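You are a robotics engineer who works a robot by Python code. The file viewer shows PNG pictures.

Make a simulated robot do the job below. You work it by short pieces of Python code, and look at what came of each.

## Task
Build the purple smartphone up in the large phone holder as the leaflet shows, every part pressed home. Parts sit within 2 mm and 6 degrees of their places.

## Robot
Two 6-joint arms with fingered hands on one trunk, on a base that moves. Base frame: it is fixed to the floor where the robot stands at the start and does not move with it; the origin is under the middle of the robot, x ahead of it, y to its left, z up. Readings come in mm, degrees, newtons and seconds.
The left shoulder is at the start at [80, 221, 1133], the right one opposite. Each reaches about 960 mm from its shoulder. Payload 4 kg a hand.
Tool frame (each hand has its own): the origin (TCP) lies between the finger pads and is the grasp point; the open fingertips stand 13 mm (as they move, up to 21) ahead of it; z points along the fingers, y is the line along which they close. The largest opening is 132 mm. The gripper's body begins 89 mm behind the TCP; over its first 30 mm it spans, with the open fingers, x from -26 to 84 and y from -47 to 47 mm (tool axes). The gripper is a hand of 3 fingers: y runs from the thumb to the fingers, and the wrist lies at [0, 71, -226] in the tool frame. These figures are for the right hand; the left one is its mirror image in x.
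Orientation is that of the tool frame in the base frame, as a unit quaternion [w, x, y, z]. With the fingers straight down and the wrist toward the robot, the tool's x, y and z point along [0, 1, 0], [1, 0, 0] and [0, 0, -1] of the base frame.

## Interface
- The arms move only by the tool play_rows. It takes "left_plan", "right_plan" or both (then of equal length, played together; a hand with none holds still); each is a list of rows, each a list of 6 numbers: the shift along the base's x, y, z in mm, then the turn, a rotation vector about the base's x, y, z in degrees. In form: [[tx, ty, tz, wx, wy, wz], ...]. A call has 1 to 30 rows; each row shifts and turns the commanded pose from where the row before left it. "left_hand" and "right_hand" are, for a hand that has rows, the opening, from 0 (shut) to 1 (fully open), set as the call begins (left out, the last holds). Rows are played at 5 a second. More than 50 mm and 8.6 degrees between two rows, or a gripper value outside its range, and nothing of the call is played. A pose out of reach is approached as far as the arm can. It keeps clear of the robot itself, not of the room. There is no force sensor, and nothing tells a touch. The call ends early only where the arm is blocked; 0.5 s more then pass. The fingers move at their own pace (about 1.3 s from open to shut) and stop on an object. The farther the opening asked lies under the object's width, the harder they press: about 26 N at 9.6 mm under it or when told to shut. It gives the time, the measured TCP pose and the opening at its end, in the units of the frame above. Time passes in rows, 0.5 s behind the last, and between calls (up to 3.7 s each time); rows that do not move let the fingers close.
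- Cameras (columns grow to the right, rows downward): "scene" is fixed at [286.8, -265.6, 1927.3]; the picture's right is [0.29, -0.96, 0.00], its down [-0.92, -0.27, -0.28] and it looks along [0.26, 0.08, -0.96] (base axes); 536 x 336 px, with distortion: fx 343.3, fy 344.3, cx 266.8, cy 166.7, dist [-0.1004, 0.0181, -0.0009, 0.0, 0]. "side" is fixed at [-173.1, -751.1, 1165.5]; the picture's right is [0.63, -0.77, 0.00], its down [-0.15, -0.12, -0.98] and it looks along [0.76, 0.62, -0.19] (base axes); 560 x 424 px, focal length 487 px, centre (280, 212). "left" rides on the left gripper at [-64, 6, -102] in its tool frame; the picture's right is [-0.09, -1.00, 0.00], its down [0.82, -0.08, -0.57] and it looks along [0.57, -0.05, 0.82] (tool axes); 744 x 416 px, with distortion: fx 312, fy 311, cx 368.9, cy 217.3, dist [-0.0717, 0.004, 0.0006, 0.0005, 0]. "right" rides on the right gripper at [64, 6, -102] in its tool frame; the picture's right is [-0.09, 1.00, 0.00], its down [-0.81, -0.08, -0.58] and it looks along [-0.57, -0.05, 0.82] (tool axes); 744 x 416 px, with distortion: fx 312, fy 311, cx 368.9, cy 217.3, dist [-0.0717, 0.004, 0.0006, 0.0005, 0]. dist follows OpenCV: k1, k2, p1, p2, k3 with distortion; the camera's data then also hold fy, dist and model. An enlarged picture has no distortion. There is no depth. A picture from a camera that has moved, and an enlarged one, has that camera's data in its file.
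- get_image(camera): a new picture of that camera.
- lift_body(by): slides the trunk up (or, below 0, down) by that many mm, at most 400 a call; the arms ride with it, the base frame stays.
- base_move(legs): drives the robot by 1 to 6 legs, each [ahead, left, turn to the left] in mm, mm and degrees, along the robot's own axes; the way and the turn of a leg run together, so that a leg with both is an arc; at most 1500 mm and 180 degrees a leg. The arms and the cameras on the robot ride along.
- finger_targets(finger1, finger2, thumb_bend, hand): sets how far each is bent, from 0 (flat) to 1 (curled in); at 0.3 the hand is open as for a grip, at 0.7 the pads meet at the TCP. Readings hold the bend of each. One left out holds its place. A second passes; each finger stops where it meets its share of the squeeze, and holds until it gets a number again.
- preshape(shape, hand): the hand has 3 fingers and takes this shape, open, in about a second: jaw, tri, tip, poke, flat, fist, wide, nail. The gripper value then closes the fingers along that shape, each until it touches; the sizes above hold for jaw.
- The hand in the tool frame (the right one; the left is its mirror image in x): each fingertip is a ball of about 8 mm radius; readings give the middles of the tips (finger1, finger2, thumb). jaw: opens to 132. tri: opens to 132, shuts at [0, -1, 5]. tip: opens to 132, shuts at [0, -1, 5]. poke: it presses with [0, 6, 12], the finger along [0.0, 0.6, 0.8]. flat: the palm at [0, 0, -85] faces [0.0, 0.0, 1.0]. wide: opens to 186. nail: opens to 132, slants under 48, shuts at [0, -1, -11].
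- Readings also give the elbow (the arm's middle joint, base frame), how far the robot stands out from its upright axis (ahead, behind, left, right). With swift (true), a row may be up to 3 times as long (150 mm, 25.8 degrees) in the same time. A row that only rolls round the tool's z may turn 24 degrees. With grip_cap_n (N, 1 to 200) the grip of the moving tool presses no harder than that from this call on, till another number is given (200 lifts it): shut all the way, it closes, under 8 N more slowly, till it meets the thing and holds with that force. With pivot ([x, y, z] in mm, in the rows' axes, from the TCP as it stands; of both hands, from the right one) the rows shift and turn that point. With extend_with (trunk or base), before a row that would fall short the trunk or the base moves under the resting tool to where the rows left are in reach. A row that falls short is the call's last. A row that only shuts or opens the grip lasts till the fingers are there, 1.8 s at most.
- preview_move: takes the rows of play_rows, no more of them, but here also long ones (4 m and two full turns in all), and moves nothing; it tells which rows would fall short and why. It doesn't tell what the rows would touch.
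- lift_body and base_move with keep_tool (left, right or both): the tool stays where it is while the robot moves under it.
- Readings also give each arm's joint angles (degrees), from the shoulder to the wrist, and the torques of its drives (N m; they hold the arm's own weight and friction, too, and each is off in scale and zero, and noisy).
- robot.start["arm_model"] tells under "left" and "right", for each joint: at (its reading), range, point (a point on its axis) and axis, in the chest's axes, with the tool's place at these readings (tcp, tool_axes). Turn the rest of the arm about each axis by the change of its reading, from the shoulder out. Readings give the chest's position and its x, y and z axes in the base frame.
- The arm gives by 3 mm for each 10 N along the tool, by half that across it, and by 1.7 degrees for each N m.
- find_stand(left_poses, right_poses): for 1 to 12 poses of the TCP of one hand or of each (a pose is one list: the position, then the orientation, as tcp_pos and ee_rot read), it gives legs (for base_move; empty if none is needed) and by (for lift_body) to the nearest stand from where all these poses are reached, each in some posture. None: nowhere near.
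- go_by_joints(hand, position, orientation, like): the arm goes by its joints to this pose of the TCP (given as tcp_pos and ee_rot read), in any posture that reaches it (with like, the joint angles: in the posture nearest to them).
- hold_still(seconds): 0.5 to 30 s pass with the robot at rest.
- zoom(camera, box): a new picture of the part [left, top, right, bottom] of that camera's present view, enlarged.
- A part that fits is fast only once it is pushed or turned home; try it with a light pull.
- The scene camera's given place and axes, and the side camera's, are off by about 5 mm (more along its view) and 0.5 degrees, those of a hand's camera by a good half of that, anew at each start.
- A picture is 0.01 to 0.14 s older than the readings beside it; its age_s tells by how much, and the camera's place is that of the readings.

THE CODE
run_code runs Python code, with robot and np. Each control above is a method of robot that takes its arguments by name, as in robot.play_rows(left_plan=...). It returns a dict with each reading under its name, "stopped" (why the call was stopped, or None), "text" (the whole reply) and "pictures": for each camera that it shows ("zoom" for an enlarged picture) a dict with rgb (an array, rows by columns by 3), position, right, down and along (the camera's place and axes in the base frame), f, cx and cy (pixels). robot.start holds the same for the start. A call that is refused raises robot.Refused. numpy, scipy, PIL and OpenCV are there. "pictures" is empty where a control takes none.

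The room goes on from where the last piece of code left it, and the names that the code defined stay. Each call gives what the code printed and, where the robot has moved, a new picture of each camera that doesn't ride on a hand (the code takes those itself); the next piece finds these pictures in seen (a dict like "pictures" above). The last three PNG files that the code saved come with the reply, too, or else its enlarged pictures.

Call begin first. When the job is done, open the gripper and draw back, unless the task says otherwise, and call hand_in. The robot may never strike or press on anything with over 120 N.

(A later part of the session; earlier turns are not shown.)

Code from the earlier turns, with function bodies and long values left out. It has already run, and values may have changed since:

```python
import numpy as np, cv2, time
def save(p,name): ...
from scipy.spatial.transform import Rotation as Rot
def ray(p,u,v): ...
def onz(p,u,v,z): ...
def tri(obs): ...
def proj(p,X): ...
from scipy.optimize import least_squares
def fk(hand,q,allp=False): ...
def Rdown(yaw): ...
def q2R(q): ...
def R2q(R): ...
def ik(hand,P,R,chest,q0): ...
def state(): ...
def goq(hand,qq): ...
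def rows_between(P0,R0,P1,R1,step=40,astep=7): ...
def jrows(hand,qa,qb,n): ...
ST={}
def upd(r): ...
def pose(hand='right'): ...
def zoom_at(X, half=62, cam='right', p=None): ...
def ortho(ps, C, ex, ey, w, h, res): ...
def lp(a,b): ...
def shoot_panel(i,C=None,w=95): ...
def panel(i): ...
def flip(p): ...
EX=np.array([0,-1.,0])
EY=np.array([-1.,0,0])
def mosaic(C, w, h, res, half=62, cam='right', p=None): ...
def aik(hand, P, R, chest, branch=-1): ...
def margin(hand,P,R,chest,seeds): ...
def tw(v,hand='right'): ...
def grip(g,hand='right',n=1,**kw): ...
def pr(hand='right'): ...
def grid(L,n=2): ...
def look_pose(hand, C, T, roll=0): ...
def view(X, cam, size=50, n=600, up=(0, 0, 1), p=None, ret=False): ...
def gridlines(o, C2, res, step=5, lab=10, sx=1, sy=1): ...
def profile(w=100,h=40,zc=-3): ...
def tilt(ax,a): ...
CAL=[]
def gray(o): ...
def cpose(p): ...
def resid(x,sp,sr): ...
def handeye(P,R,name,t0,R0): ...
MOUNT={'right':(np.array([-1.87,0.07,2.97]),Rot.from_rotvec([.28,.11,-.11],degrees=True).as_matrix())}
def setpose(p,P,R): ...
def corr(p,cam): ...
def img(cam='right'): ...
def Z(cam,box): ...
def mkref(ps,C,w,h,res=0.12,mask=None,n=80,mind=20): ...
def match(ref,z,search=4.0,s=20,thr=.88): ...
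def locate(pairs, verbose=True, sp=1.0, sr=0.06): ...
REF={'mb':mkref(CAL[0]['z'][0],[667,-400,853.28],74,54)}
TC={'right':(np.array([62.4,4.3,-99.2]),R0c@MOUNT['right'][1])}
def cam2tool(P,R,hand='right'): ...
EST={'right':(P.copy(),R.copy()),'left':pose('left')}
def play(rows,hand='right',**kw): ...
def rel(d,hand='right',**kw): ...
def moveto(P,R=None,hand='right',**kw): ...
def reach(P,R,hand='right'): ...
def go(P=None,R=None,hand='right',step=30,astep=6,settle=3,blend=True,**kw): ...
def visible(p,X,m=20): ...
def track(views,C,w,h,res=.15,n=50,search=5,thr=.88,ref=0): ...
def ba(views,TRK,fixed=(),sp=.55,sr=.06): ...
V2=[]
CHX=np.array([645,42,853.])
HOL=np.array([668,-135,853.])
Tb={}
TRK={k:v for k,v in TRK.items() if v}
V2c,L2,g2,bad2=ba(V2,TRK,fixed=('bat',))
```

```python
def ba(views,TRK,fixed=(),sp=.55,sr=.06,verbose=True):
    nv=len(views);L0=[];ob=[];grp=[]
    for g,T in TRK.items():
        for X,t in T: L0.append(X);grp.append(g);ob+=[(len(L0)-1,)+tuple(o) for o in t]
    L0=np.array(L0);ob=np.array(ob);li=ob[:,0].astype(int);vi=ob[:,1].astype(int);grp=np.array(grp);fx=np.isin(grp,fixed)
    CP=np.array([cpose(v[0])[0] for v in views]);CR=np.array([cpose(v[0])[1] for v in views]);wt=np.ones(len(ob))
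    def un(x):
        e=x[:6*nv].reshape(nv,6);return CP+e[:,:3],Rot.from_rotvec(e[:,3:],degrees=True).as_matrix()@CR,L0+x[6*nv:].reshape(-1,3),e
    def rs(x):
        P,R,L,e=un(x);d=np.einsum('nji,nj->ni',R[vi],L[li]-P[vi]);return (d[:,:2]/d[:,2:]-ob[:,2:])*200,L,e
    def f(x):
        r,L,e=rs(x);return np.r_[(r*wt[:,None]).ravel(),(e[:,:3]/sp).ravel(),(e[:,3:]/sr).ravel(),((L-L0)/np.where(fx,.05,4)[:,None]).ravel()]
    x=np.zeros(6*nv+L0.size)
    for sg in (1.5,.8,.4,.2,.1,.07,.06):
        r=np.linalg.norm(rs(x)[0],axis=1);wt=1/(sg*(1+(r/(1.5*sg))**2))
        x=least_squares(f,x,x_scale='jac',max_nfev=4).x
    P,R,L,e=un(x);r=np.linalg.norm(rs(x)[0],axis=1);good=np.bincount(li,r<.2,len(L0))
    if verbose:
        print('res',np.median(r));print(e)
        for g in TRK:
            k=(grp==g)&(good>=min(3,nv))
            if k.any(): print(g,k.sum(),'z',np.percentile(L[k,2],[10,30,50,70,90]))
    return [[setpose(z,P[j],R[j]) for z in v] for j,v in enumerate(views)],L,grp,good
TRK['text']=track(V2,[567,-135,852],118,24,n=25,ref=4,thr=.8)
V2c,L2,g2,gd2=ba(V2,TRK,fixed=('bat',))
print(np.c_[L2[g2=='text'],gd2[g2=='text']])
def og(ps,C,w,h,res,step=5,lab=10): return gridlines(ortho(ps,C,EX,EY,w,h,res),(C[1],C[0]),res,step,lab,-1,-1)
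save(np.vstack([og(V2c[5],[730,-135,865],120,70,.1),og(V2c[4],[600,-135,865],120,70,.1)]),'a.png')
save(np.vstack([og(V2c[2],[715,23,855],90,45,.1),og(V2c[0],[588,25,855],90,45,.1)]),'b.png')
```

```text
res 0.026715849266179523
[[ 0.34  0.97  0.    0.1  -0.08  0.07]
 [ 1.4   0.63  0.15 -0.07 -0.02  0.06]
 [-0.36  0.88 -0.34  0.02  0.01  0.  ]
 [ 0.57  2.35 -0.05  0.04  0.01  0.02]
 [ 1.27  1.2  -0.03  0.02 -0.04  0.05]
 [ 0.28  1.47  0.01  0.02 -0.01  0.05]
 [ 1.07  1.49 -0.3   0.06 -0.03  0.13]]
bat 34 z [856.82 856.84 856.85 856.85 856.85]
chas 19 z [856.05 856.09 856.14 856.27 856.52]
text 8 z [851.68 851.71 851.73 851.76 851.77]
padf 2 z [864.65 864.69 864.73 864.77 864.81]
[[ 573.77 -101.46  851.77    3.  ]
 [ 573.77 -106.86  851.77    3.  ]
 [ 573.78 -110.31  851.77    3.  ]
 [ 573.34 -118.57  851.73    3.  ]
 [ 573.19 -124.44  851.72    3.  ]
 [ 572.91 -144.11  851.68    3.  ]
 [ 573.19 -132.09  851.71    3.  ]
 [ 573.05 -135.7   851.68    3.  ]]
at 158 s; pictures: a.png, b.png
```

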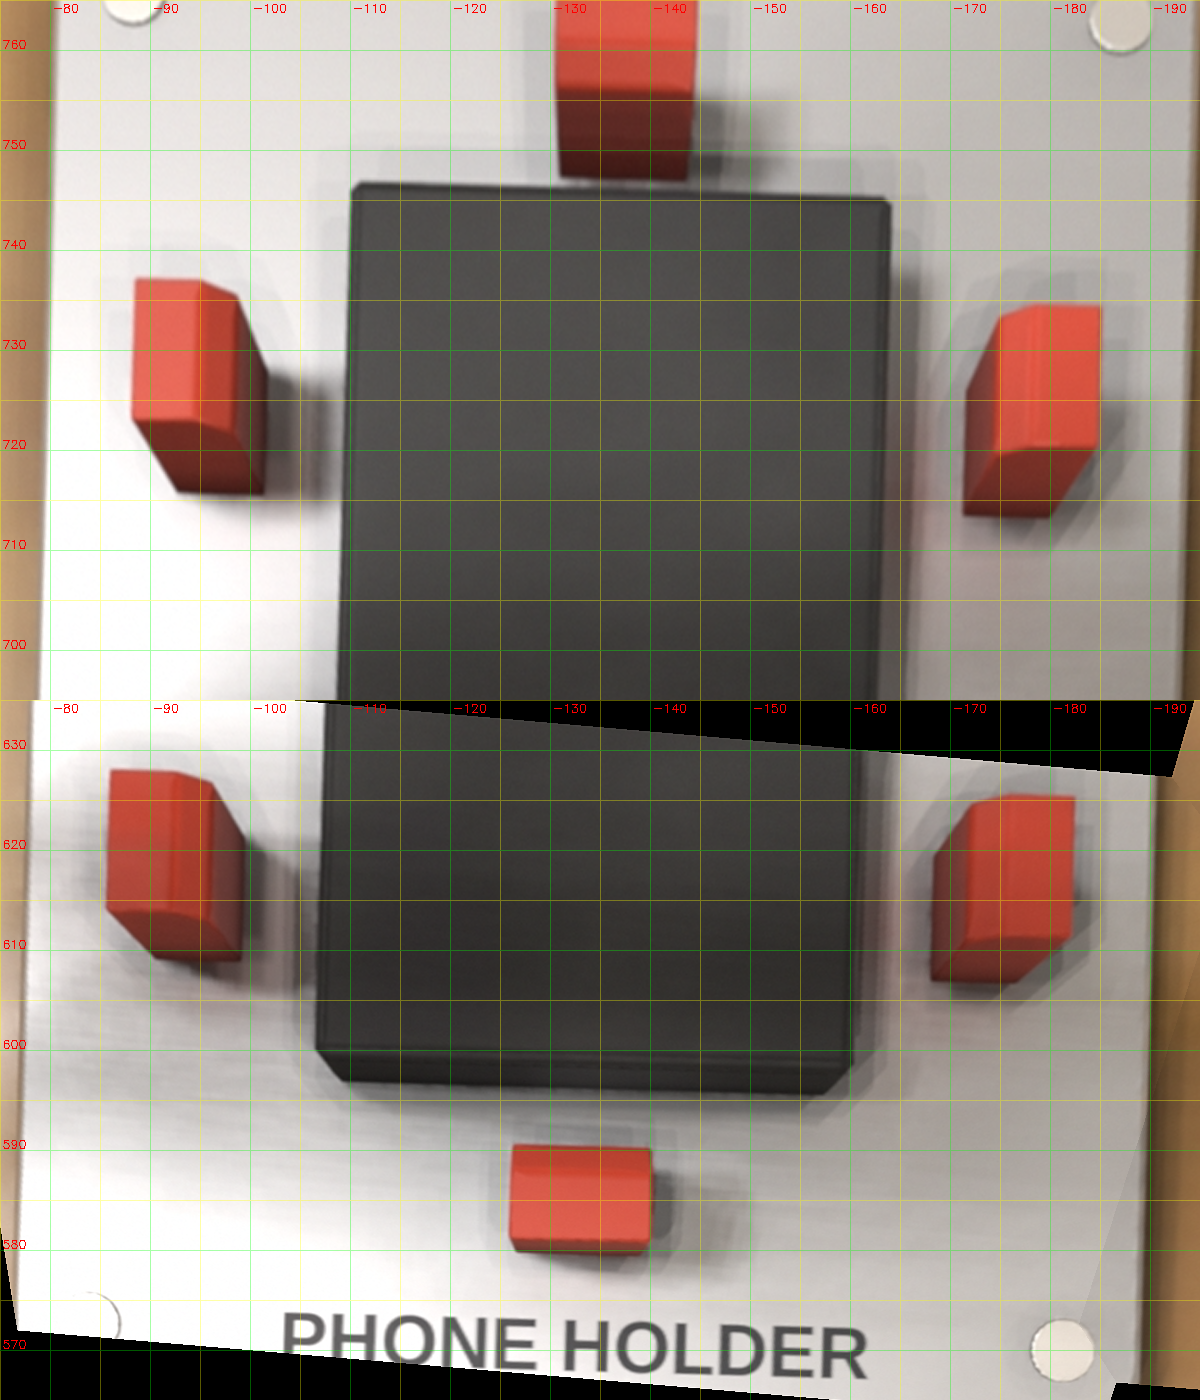

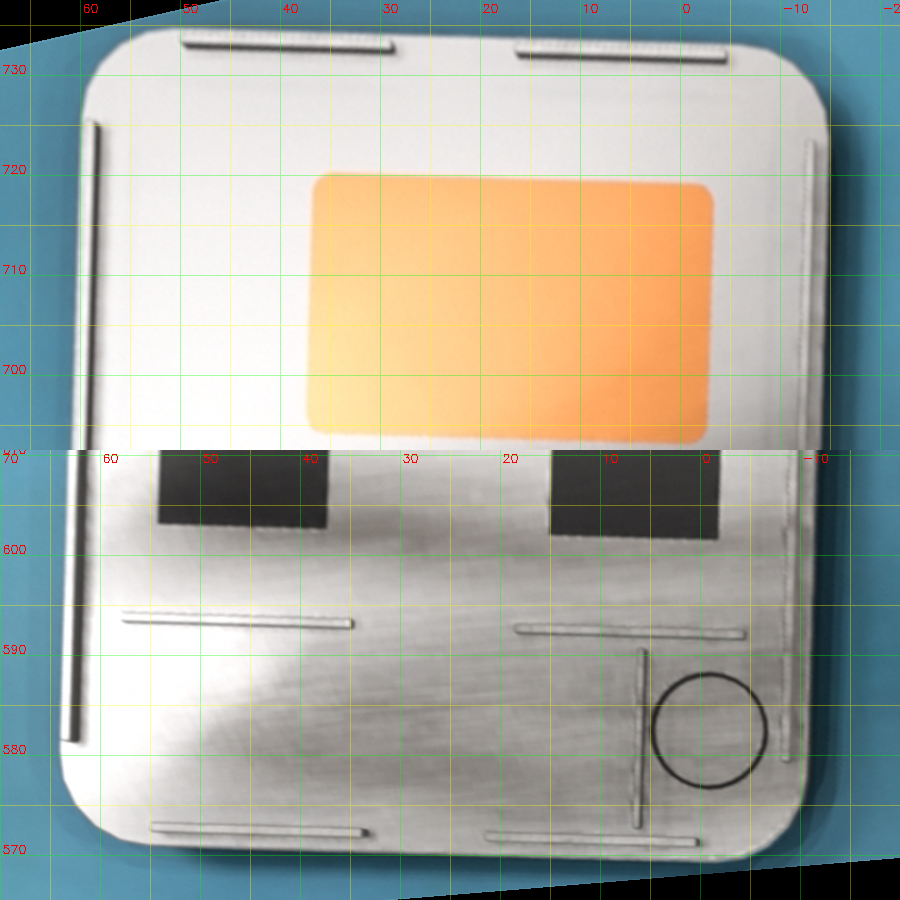

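```python
REF['gb']=mkref(CAL[0]['z'][2],[616,-418,853.4],54,19,n=40)
REF['text']=mkref(V2c[6],[571,-133,851.72],66,12,res=.12,n=30,mind=14)
REF['chas0']=mkref(V2c[1],[652,24.5,856.1],66,150,res=.2,n=30)
REF['bat']=mkref(CAL[0]['z'][1],[740,-292,856.84],62,56,res=.15,n=40)
def render(ref,z):
    H,Wd=z['rgb'].shape[:2];ny,nx=ref['G'].shape
    src=np.float32([[0,0],[nx,0],[nx,ny],[0,ny]]);X=np.array([ref['C']+EX*(u-nx/2)*ref['res']+EY*(v-ny/2)*ref['res'] for u,v in src])
    k=4;Hm=cv2.getPerspectiveTransform(src,np.float32((proj(z,X)+.5)*k-.5))
    a=cv2.warpPerspective(ref['G'].astype(np.float32),Hm,(Wd*k,H*k));m=cv2.warpPerspective((ref['G']>0).astype(np.float32),Hm,(Wd*k,H*k))
    return cv2.resize(a,(Wd,H),interpolation=cv2.INTER_AREA),cv2.resize(m,(Wd,H),interpolation=cv2.INTER_AREA)>.99
def shift2d(ref,z,e=45):
    a,m=render(ref,z);ys,xs=np.where(m);y0,y1,x0,x1=ys.min(),ys.max()+1,xs.min(),xs.max()+1
    G=np.pad(gray(z['rgb']).astype(np.float32),e,mode='edge')
    M=cv2.matchTemplate(G[y0:y1+2*e,x0:x1+2*e],a[y0:y1,x0:x1],cv2.TM_CCOEFF_NORMED,mask=m[y0:y1,x0:x1].astype(np.float32));M[~np.isfinite(M)]=0
    _,mx,_,(a_,b)=cv2.minMaxLoc(M[1:-1,1:-1]);a_+=1;b+=1
    return np.array([a_-e+.5*(M[b,a_-1]-M[b,a_+1])/(M[b,a_-1]-2*mx+M[b,a_+1]),b-e+.5*(M[b-1,a_]-M[b+1,a_])/(M[b-1,a_]-2*mx+M[b+1,a_])]),mx
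go([640,-200,960],tilt('y',-10)@Rdown(90))
ps_=img('side');SO=[]
for k in ('mb','gb','bat','text','chas0'):
    z=zoom_at(REF[k]['C'],half=47,cam='side',p=ps_);d,mx=shift2d(REF[k],z);uv=proj(z,REF[k]['C'])+d
    SO.append((REF[k]['C'],(uv[0]-z['cx'])/z['f'],(uv[1]-z['cy'])/z['f'],z));print(k,d,mx,z['f'])
P0,R0=cpose(ps_)
def f(y):
    R=R0@Rot.from_rotvec(y[3:],degrees=True).as_matrix();d=(np.array([s[0] for s in SO])-P0-R0@y[:3])@R
    return np.r_[((d[:,:2]/d[:,2:]-np.array([s[1:3] for s in SO]))*1000/.15).ravel(),y[:3]/6,y[3:]/.5]
s=least_squares(f,np.zeros(6),loss='soft_l1');print(s.x,s.fun[:-6]*.15)
MOUNT['side']=(s.x[:3],Rot.from_rotvec(s.x[3:],degrees=True).as_matrix())
save(grid([zoom_at(X,half=47,cam='side')['rgb'] for X in ([600,-135,860],[600,25,853],[575,-320,850],[575,-470,850])]),'a.png')
```

```text
mb [-14.81   1.96] 0.774073600769043 2868.1
gb [42.87  1.03] 0.3303016424179077 2901.5
bat [-13.64   2.28] 0.8788707256317139 2901.5
text [-9.71  3.55] 0.9026612639427185 2901.5
chas0 [-15.56   1.74] 0.8710356950759888 2901.5
[-15.64  -1.53  -0.38  -0.03   1.07  -0.07] [  1.69  -0.08 -17.25   0.23  -0.    -0.05   0.04  -0.26  -0.04   0.2 ]
at 160 s; pictures: scene, side, a.png
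```

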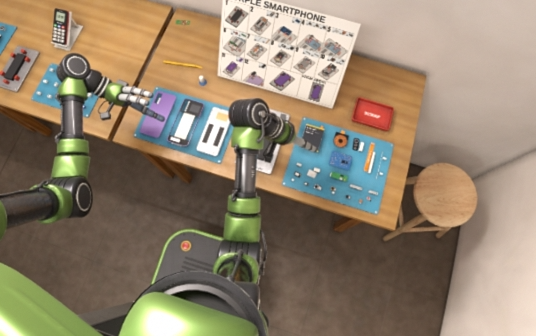

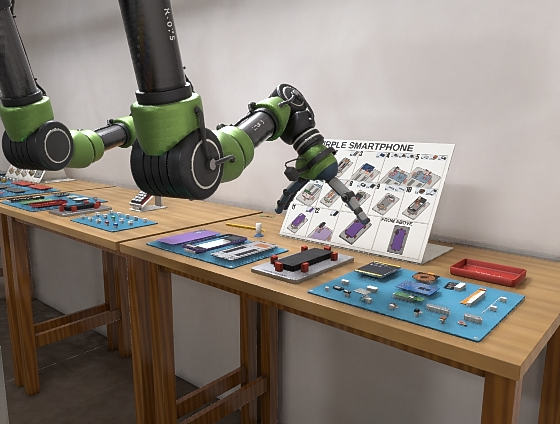

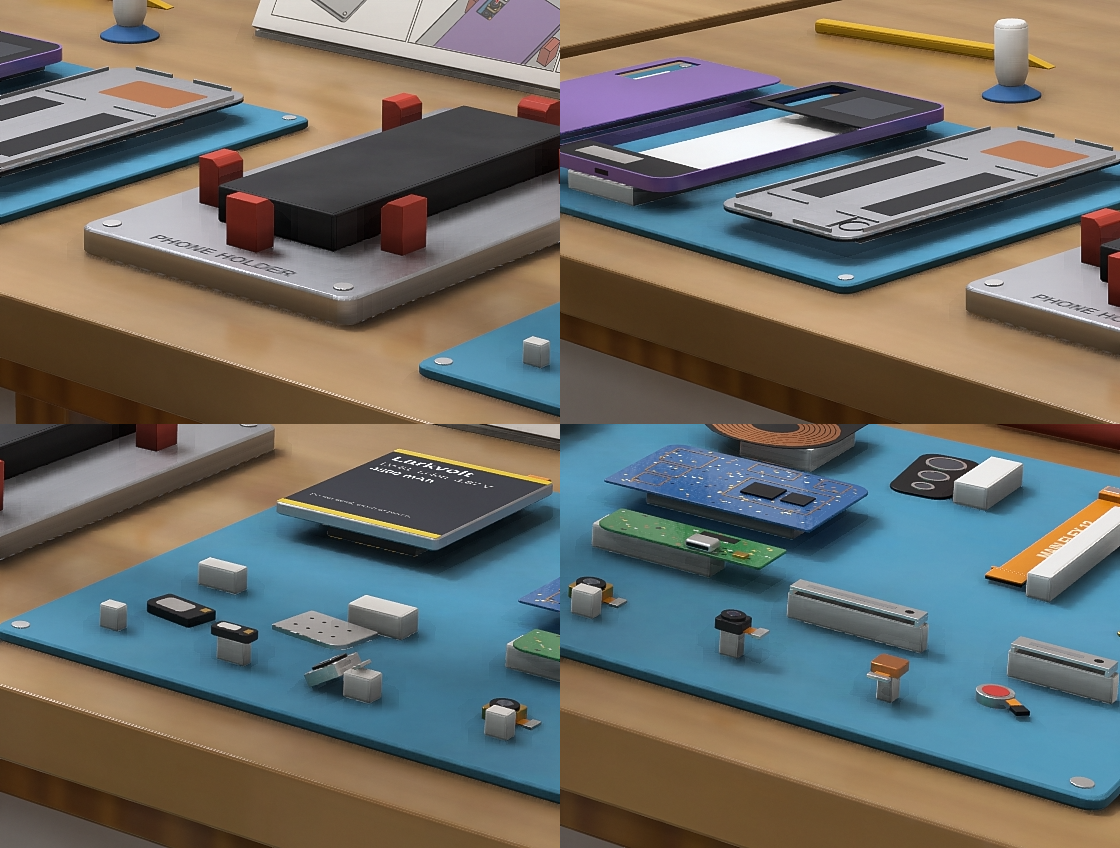

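```python
SO=[s_ for i,s_ in enumerate(SO) if i!=1]
def f(y):
    R=R0@Rot.from_rotvec(y[3:],degrees=True).as_matrix();d=(np.array([s[0] for s in SO])-P0-R0@y[:3])@R
    return np.r_[((d[:,:2]/d[:,2:]-np.array([s[1:3] for s in SO]))*1000/[.5,.15]).ravel(),y[:3]/5,y[3:]/.5]
s=least_squares(f,np.zeros(6));print(s.x,s.fun[:-6].reshape(-1,2)*[.5,.15])
MOUNT['side']=(s.x[:3],Rot.from_rotvec(s.x[3:],degrees=True).as_matrix())
upd(robot.preshape(shape='tip',hand='right'))
go([620,-135,920],Rdown(90),right_hand=0.3);go([605,-135,884],step=10)
LOC={}
def loc(keys,half=90,p=None,upd_=True,verbose=True):
    if p is None: p=img()
    pairs=[(REF[k],zoom_at(REF[k]['C'],half=half,p=p)) for k in keys]
    P,R=locate(pairs,verbose);LOC['cam']=(P,R);T=cam2tool(P,R)
    if verbose: print('tool',T[0],Rot.from_matrix(T[1]@Rdown(90).T).as_rotvec(degrees=True),'est-vis',EST['right'][0]-T[0])
    if upd_: EST['right']=T
    LOC['tool']=T;LOC['p']=p;LOC['z']=[setpose(z,P,R) for _,z in pairs]
    return T
def zl(X,half=62): return setpose(zoom_at(X,half=half,p=LOC['p']),*LOC['cam'])
def te(v,hand='right'):
    P,R=EST[hand];return P+R@np.array(v,float)
def mark(p,pts,col=(255,0,0),rad=None,im=None):
    im=np.ascontiguousarray(p['rgb']).copy() if im is None else im
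    for X in pts:
        u,v=proj(p,X)
        if rad:
            X=np.array(X);d=X-p['position'];L=np.linalg.norm(d);d/=L;a=np.cross(d,[0,.1,1]);a/=np.linalg.norm(a);b=np.cross(d,a);t=np.linspace(0,2*np.pi,40)
            cv2.polylines(im,[np.int32(proj(p,X+rad*(np.cos(t)[:,None]*a+np.sin(t)[:,None]*b))*8)],True,col,1,cv2.LINE_AA,3)
        else: cv2.circle(im,(int(u*8),int(v*8)),16,col,1,cv2.LINE_AA,3)
    return im
loc(['text'],half=130);pr()
tips=[te(v) for v in ST['right_fingertips']]
z=zl(te([0,0,5]),half=110);save(mark(z,tips,rad=8)[::-1,::-1],'a.png')
vs=view(te([0,0,5]),'side',(80,50),1000,ret=True);save(mark(vs,tips,rad=8),'b.png')
```

```text
[-5.05 -3.84 -1.38 -0.15  0.52  0.03] [[ 0.35  0.12]
 [-0.28 -0.13]
 [-0.72 -0.14]
 [ 0.64  0.14]]
locate failed 0
tool [ 604.89 -136.    884.14] [-0.   -0.11  0.12] est-vis [ 0.11  1.   -0.14]
[604.9, -134.8, 885.4] 39.3 tip [0.58, 0.58, 0.58] [[11.7, 27.6, 4.9], [-12.2, 28.0, 4.4], [-0.4, -28.9, 4.5]]
at 164 s; pictures: scene, side, a.png, b.png
```

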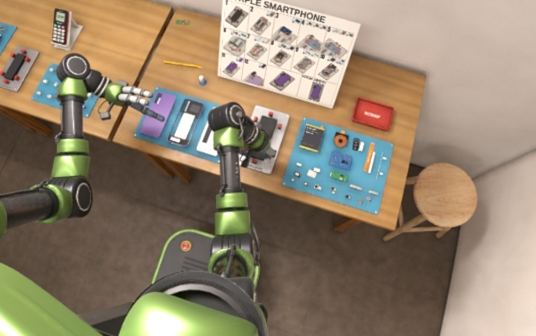

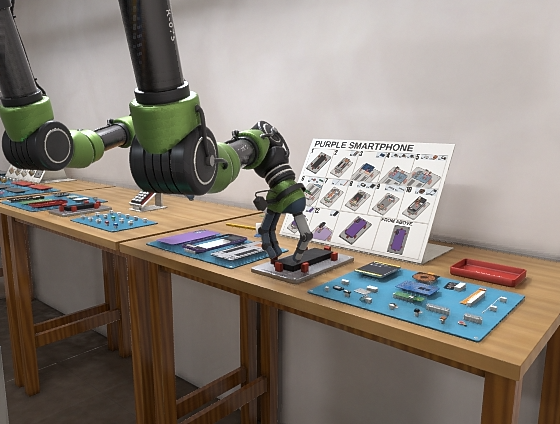

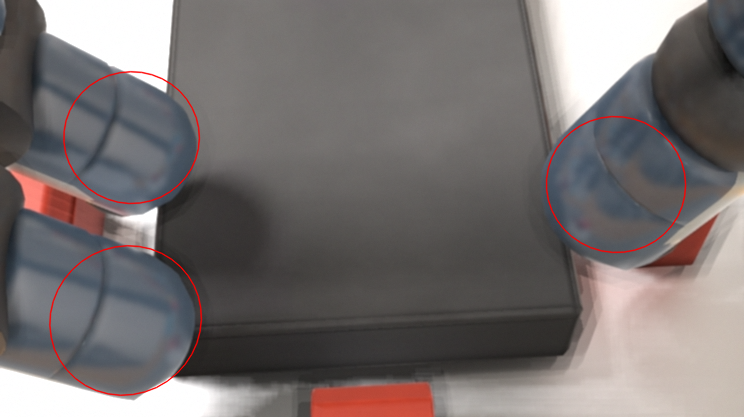

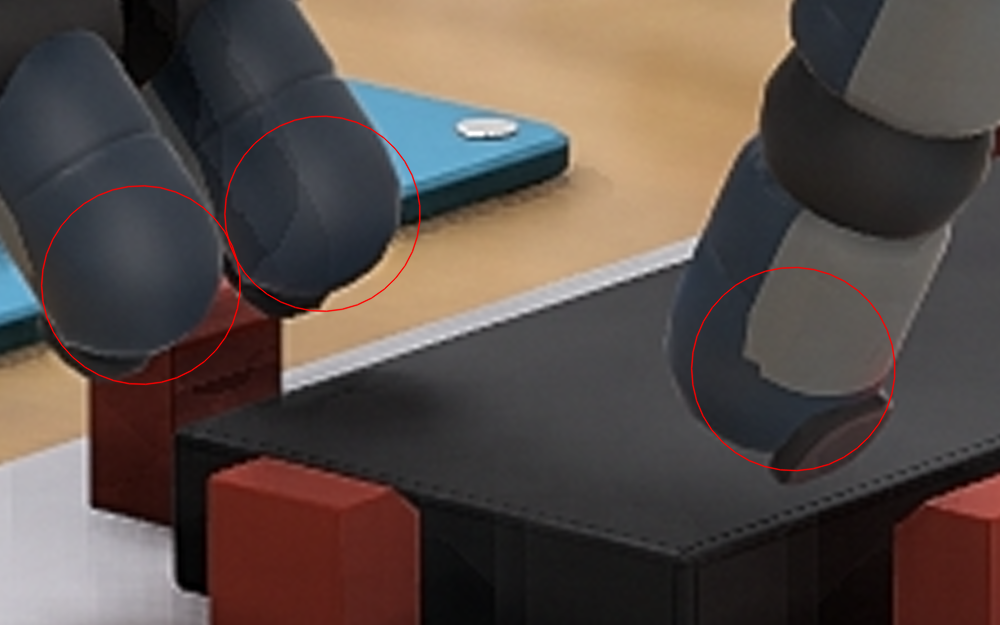

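```python
k='text';o=gray(ortho(LOC['z'][0],REF[k]['C'],EX,EY,REF[k]['w'],REF[k]['h'],REF[k]['res']))
save(np.vstack([REF[k]['G'],o]+[gray(ortho(V2c[j],REF[k]['C'],EX,EY,REF[k]['w'],REF[k]['h'],REF[k]['res'])) for j in (0,1,3,4)]),'a.png');save(flip(LOC['p']),'b.png')
```

```text
at 164 s; pictures: a.png, b.png
```

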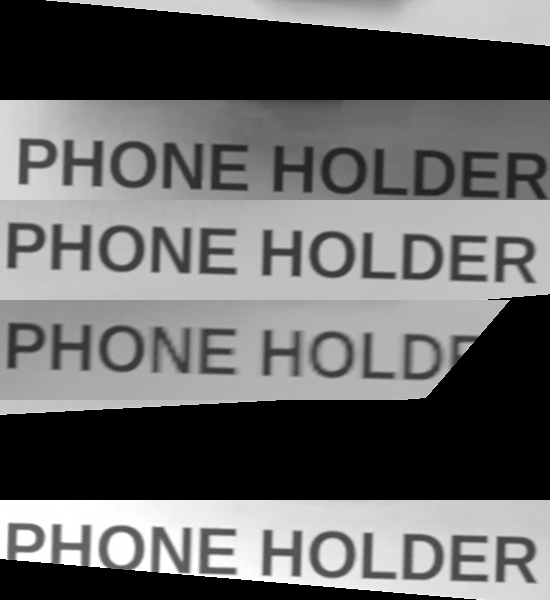

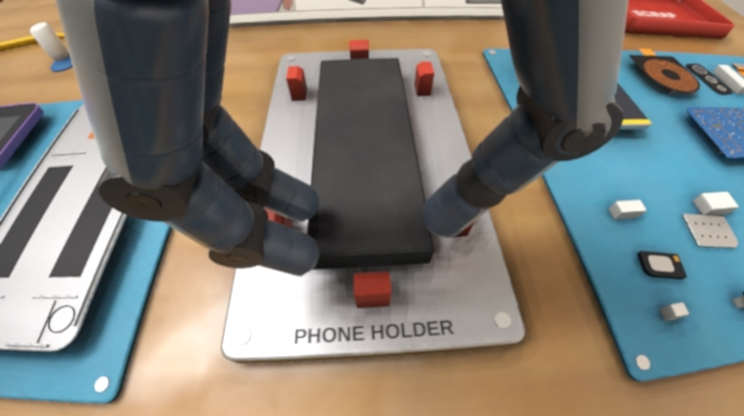

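```python
REF['text']=mkref(V2c[0],[571,-132,851.72],70,12,res=.1,n=30,mind=14)
z=zoom_at(REF['text']['C'],half=47,cam='side');d,mx=shift2d(REF['text'],z);print('side shift px',d,mx)
loc(['text'],half=110);pr()
tips=[te(v) for v in ([12,28,5],[-12,28,5],[0,-28.6,4.3])]
vs=view(te([0,0,5]),'side',(80,40),1000,ret=True);save(mark(vs,tips,rad=8),'b.png')
```

```text
side shift px [-1.92  0.1 ] 0.5439963340759277
loc n 29 [ 1.91  1.34 -0.02  0.01 -0.01  0.03] res 0.006
tool [ 606.82 -134.61  884.12] [ 0.   -0.12  0.15] est-vis [-1.92 -1.39  0.01]
[604.9, -134.8, 885.4] 39.3 tip [0.58, 0.58, 0.58] [[11.7, 27.6, 4.9], [-12.2, 28.0, 4.4], [-0.4, -28.9, 4.5]]
at 164 s; pictures: b.png
```

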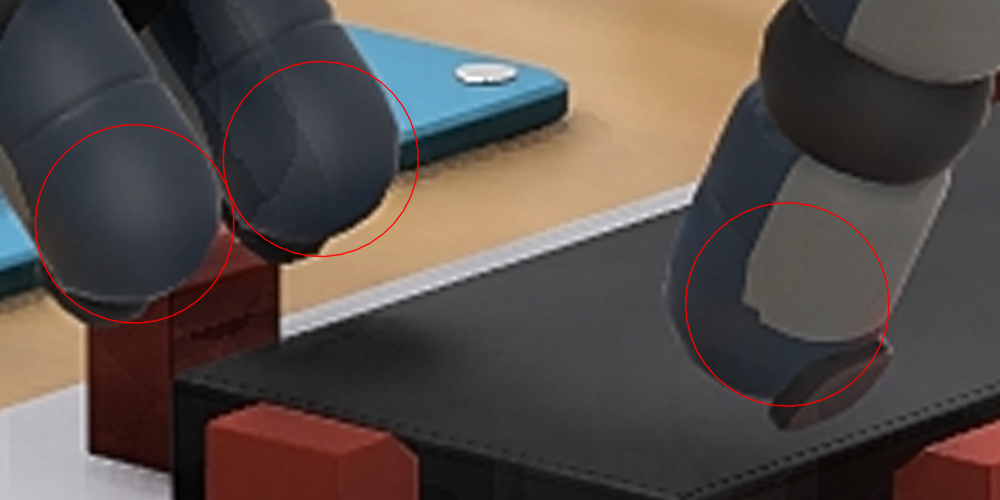

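```python
TC['right']=(np.array([61.0,4.3,-98.2]),TC['right'][1])
def intool(z,hand='right'):
    t,Rt=TC[hand];return setpose(z,t,Rt)
def tview(v,half=100):
    p=intool(img());return intool(zoom_at(v,half=half,p=p))
A=[]
rel([0,0,6])
for g in (.3,.1,.7):
    grip(g,n=1);pr();T=ST['right_fingertips'];y=(T[0][1]+T[1][1]-2*T[2][1])/4
    tips=[[12,y-.25,5],[-12,y-.25,5],[0,-y-.25,4.3]]
    for v in ([[0,0,5]] if g<.5 else [[0,y,5],[0,-y,5]]):
        A.append(mark(tview(v,half=115),tips,rad=8)[::-1,::-1])
save(grid(A),'a.png')
```

```text
[606.2, -134.8, 889.4] 39.3 tip [0.58, 0.58, 0.58] [[11.7, 27.6, 4.9], [-12.2, 28.0, 4.4], [-0.4, -28.9, 4.5]]
[606.2, -134.9, 889.3] 14.7 tip [0.67, 0.66, 0.66] [[12.1, 14.1, 4.8], [-12.7, 15.5, 5.0], [0.0, -15.1, 4.9]]
[606.2, -134.9, 889.4] 93.6 tip [0.42, 0.42, 0.42] [[11.7, 54.0, 6.0], [-11.8, 53.7, 5.9], [0.3, -54.8, 3.3]]
at 168 s; pictures: scene, side, a.png
```

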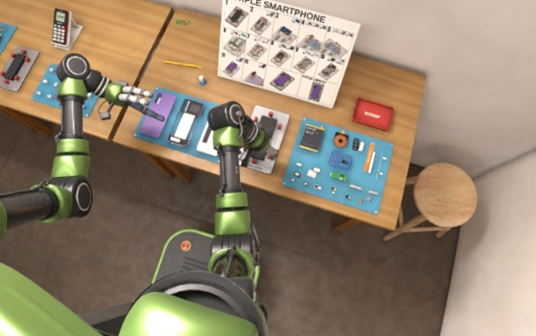

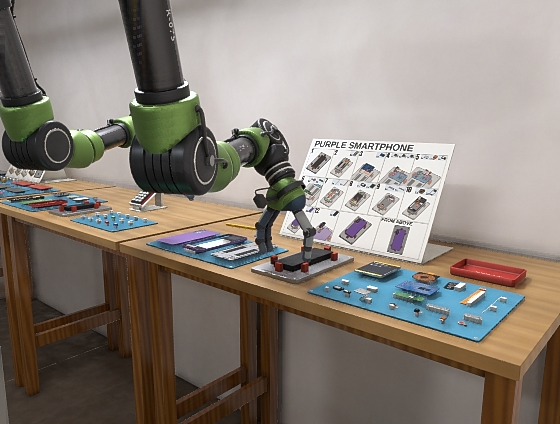

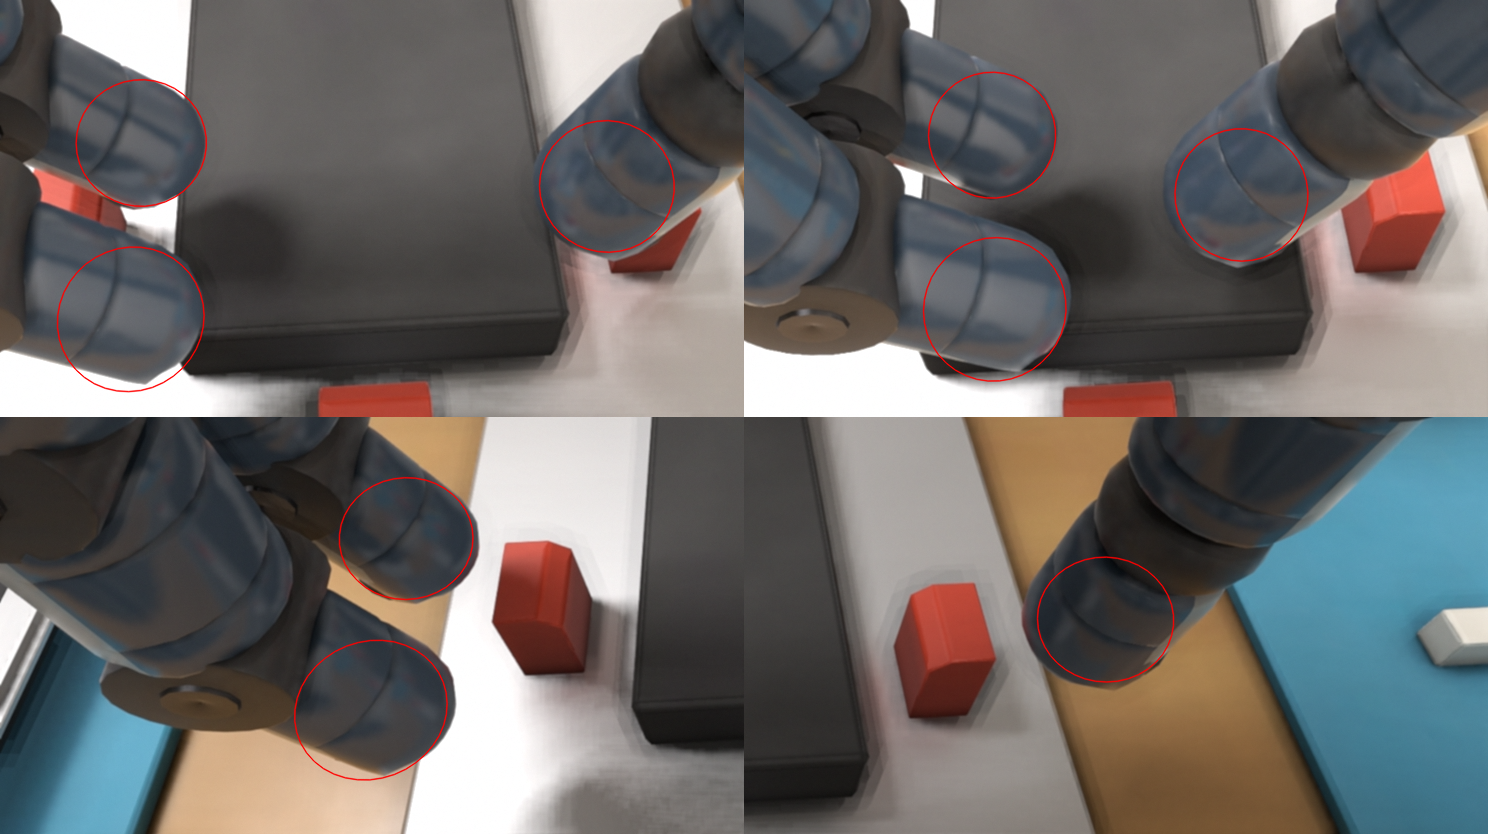

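```python
TC['right']=(np.array([61.5,4.3,-98.6]),TC['right'][1])
upd(robot.preshape(shape='jaw',hand='right'))
for z in (861,875,890): print(reach([652,24.5,z],Rdown(88.5)))
go([640,-135,895],right_hand=.68);go([652,24.5,888],Rdown(88.5))
REF['chasN']=mkref(V2c[1],[600,25,855.5],66,50,res=.15,n=30)
loc(['chasN'],half=150)
save(og(LOC['z']+[zl([690,24,855],150)],[650,24.5,855.5],110,180,.2,10,20),'a.png')
```

```text
(np.float64(8.969274470484947), array([ -34.28,   30.91,    0.  ,   51.7 ,  -32.82, -106.03,  -56.86]))
(np.float64(6.592280372881419), array([ -34.28,   30.23,    0.  ,   55.21,  -33.3 , -108.41,  -58.48]))
(np.float64(4.200629672900419), array([ -34.28,   29.7 ,    0.  ,   58.61,  -33.87, -110.8 ,  -60.17]))
loc n 7 [ 1.41 -0.01 -0.54  0.01 -0.01 -0.01] res 0.011
tool [649.73  24.17 887.23] [ 0.07  0.13 -1.2 ] est-vis [1.76 0.57 0.2 ]
at 172 s; pictures: scene, side, a.png
```

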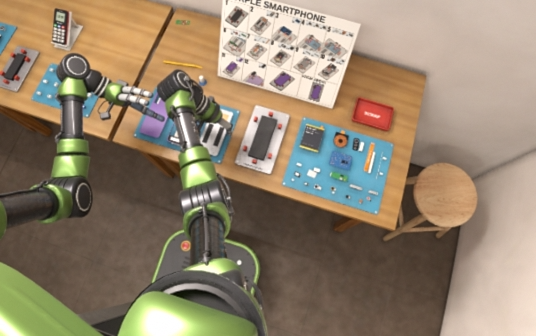

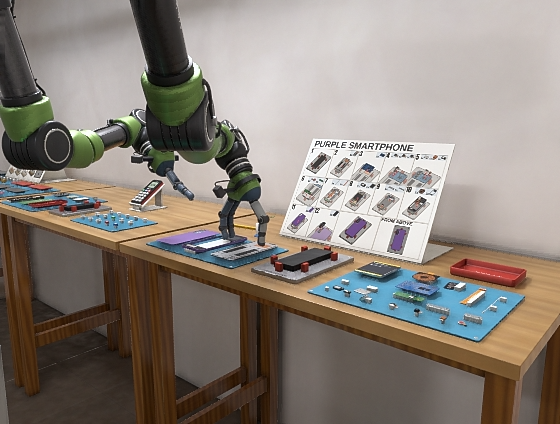

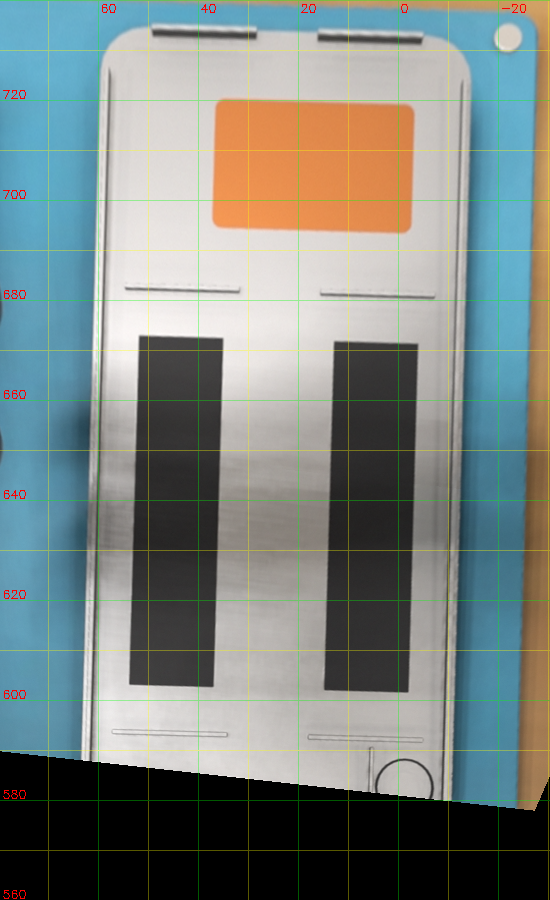

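```python
go([652,24.5,860.5],Rdown(88.45),step=8)
REF['chasM']=mkref(V2c[1],[640,24.5,855.5],60,96,res=.15,n=24)
loc(['chasM'],half=200)
save(view([652,15,856],'side',(150,60),1000),'a.png')
```

```text
loc n 6 [ 1.    0.67 -0.42  0.01 -0.02  0.  ] res 0.032
tool [652.89  24.16 861.47] [-0.05  0.21 -1.73] est-vis [-0.89  0.34 -0.97]
at 174 s; pictures: scene, side, a.png
```

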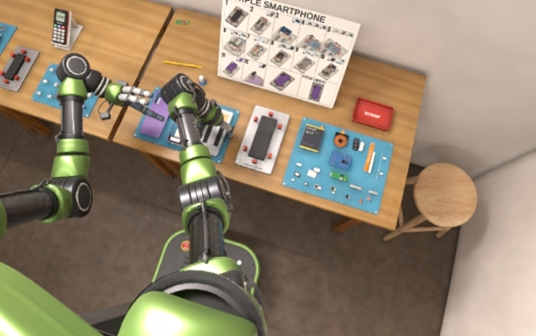

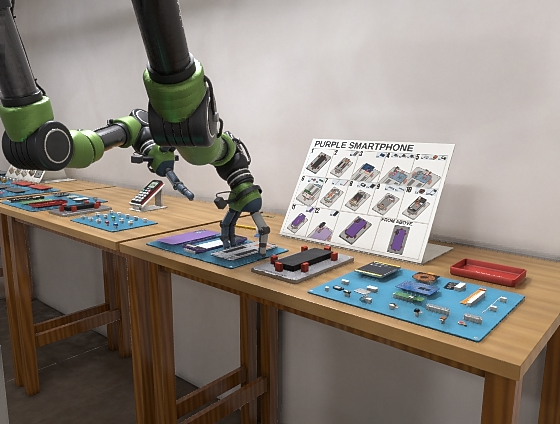

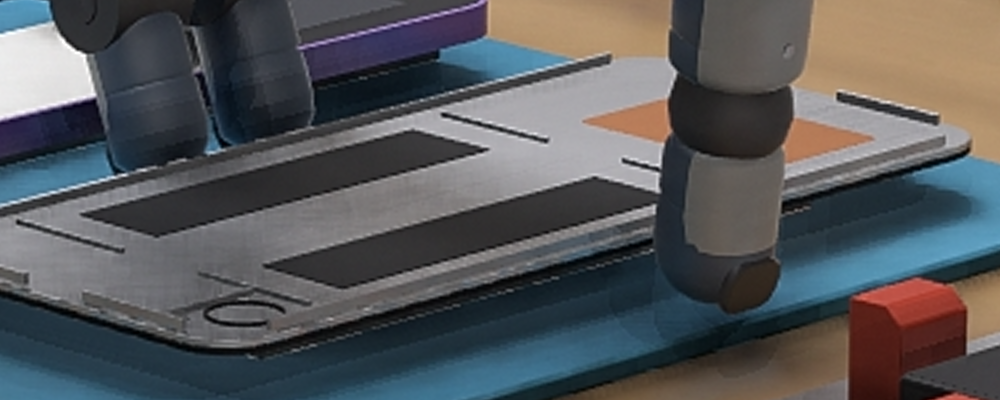

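```python
rel([-.5,0,-1.7])
grip(0.45,grip_cap_n=7,n=1);grip(0.45,n=4);pr()
grip(0.45,grip_cap_n=12,n=3);pr()
rel([0,0,12],step=4);pr()
save(view([652,15,866],'side',(170,70),1000),'a.png');save(flip(img()),'b.png')
```

```text
[652.7, 24.3, 858.5] 69.5 jaw [0.48, 0.48, 0.49] [[12.0, 43.8, 5.4], [-11.7, 44.0, 5.9], [0.7, -43.6, 4.5]]
[652.7, 24.2, 858.5] 69.0 jaw [0.48, 0.48, 0.5] [[12.0, 43.8, 5.4], [-11.7, 44.0, 5.9], [0.7, -43.6, 4.5]]
[651.4, 24.1, 869.7] 59.2 jaw [0.51, 0.52, 0.53] [[12.3, 39.7, 5.3], [-12.6, 38.8, 5.2], [0.5, -37.9, 4.0]]
at 179 s; pictures: scene, side, a.png, b.png
```

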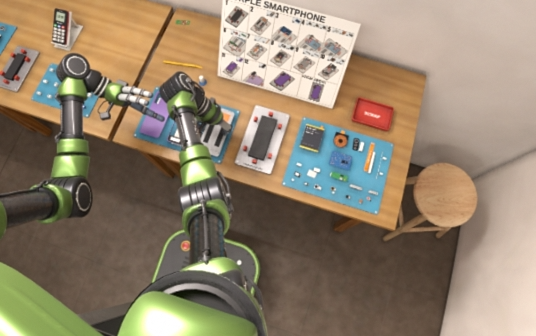

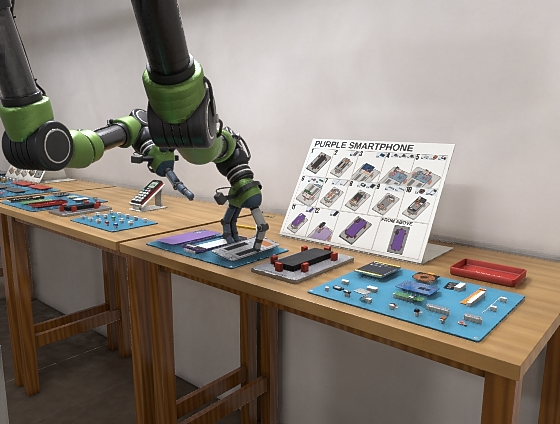

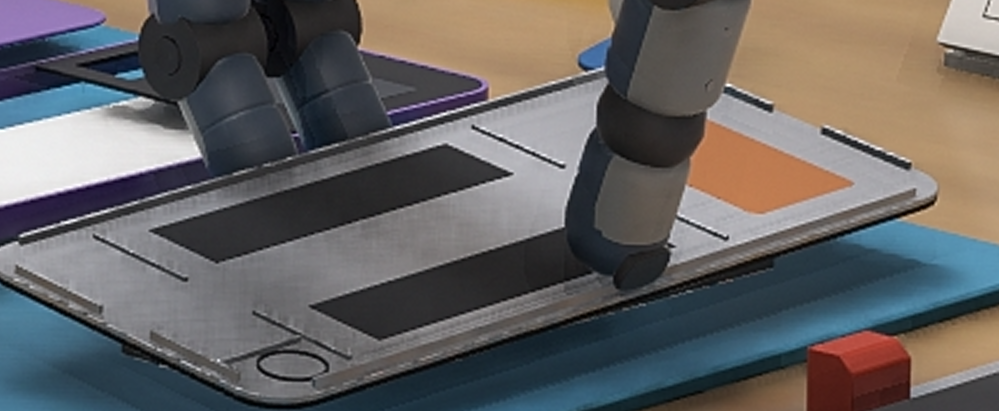

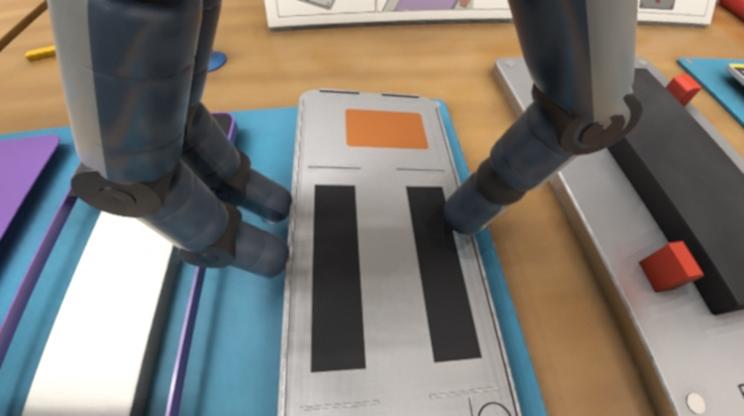

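```python
p=img();save(grid([flip(zoom_at(te([0,36,8]),half=80,p=p)),flip(zoom_at(te([0,-36,10]),half=80,p=p))]),'a.png')
save(view([640,0,856],'side',(110,50),1100),'b.png');print(ST['right_joint torques'])
```

```text
[-0.09, 19.64, -0.82, 9.29, -0.72, -0.54, 0.07]
at 179 s; pictures: a.png, b.png
```

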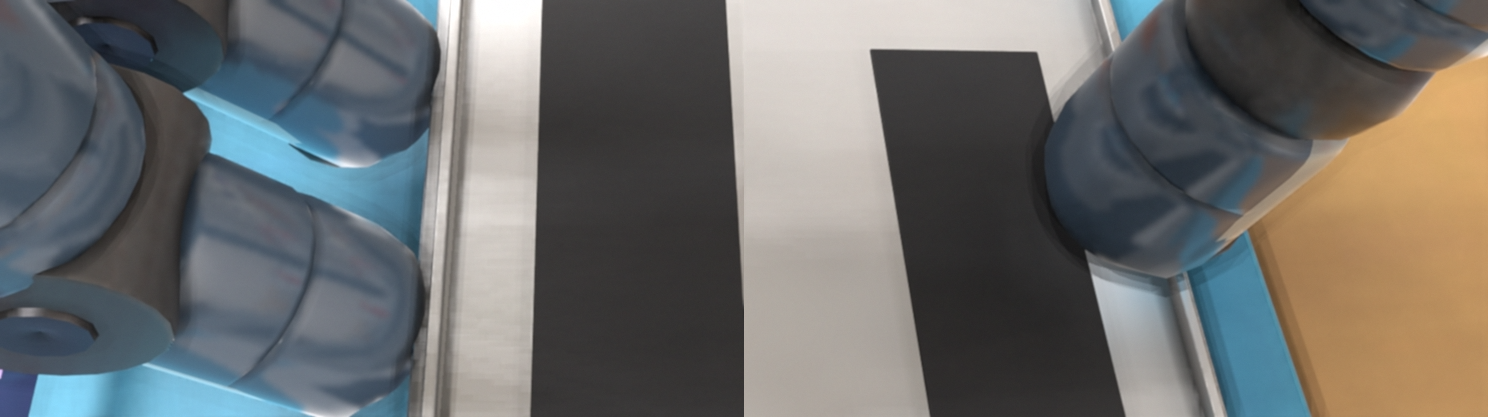

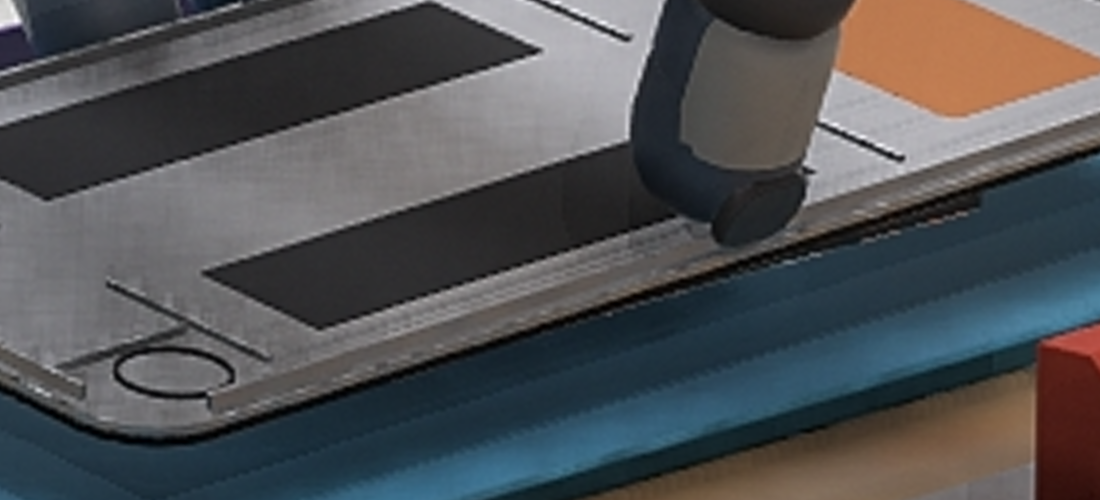

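```python
def turn_about(X,w,hand='right',d=(0,0,0),**kw):
    P,R=EST[hand];Q=Rot.from_rotvec(w,degrees=True).as_matrix();X=np.array(X,float)
    return go(X+Q@(P-X)+np.array(d),Q@R,hand,**kw)
turn_about(te([0,-38,14]),[-6.5,0,0],astep=1.5,step=2);pr()
A=[view([640,10,856],'side',(160,60),1000)]
grip(.55,n=3);grip(.72,n=2);pr()
A.append(view([640,10,856],'side',(160,60),1000));save(np.vstack(A),'a.png')
go([652,22,880],Rdown(88.45),step=6)
p=img();save(og([zoom_at(X,half=170,p=p) for X in ([610,22,855],[680,22,855])],[650,22,855.5],110,180,.2,10,20),'b.png')
```

```text
[651.7, 26.3, 866.3] 59.8 jaw [0.52, 0.52, 0.52] [[11.9, 37.7, 5.7], [-12.4, 38.3, 5.2], [0.5, -38.9, 4.2]]
[651.4, 26.2, 866.3] 95.2 jaw [0.41, 0.41, 0.42] [[11.9, 54.2, 5.6], [-12.3, 55.9, 5.0], [-0.4, -56.8, 3.9]]
at 184 s; pictures: scene, side, a.png, b.png
```

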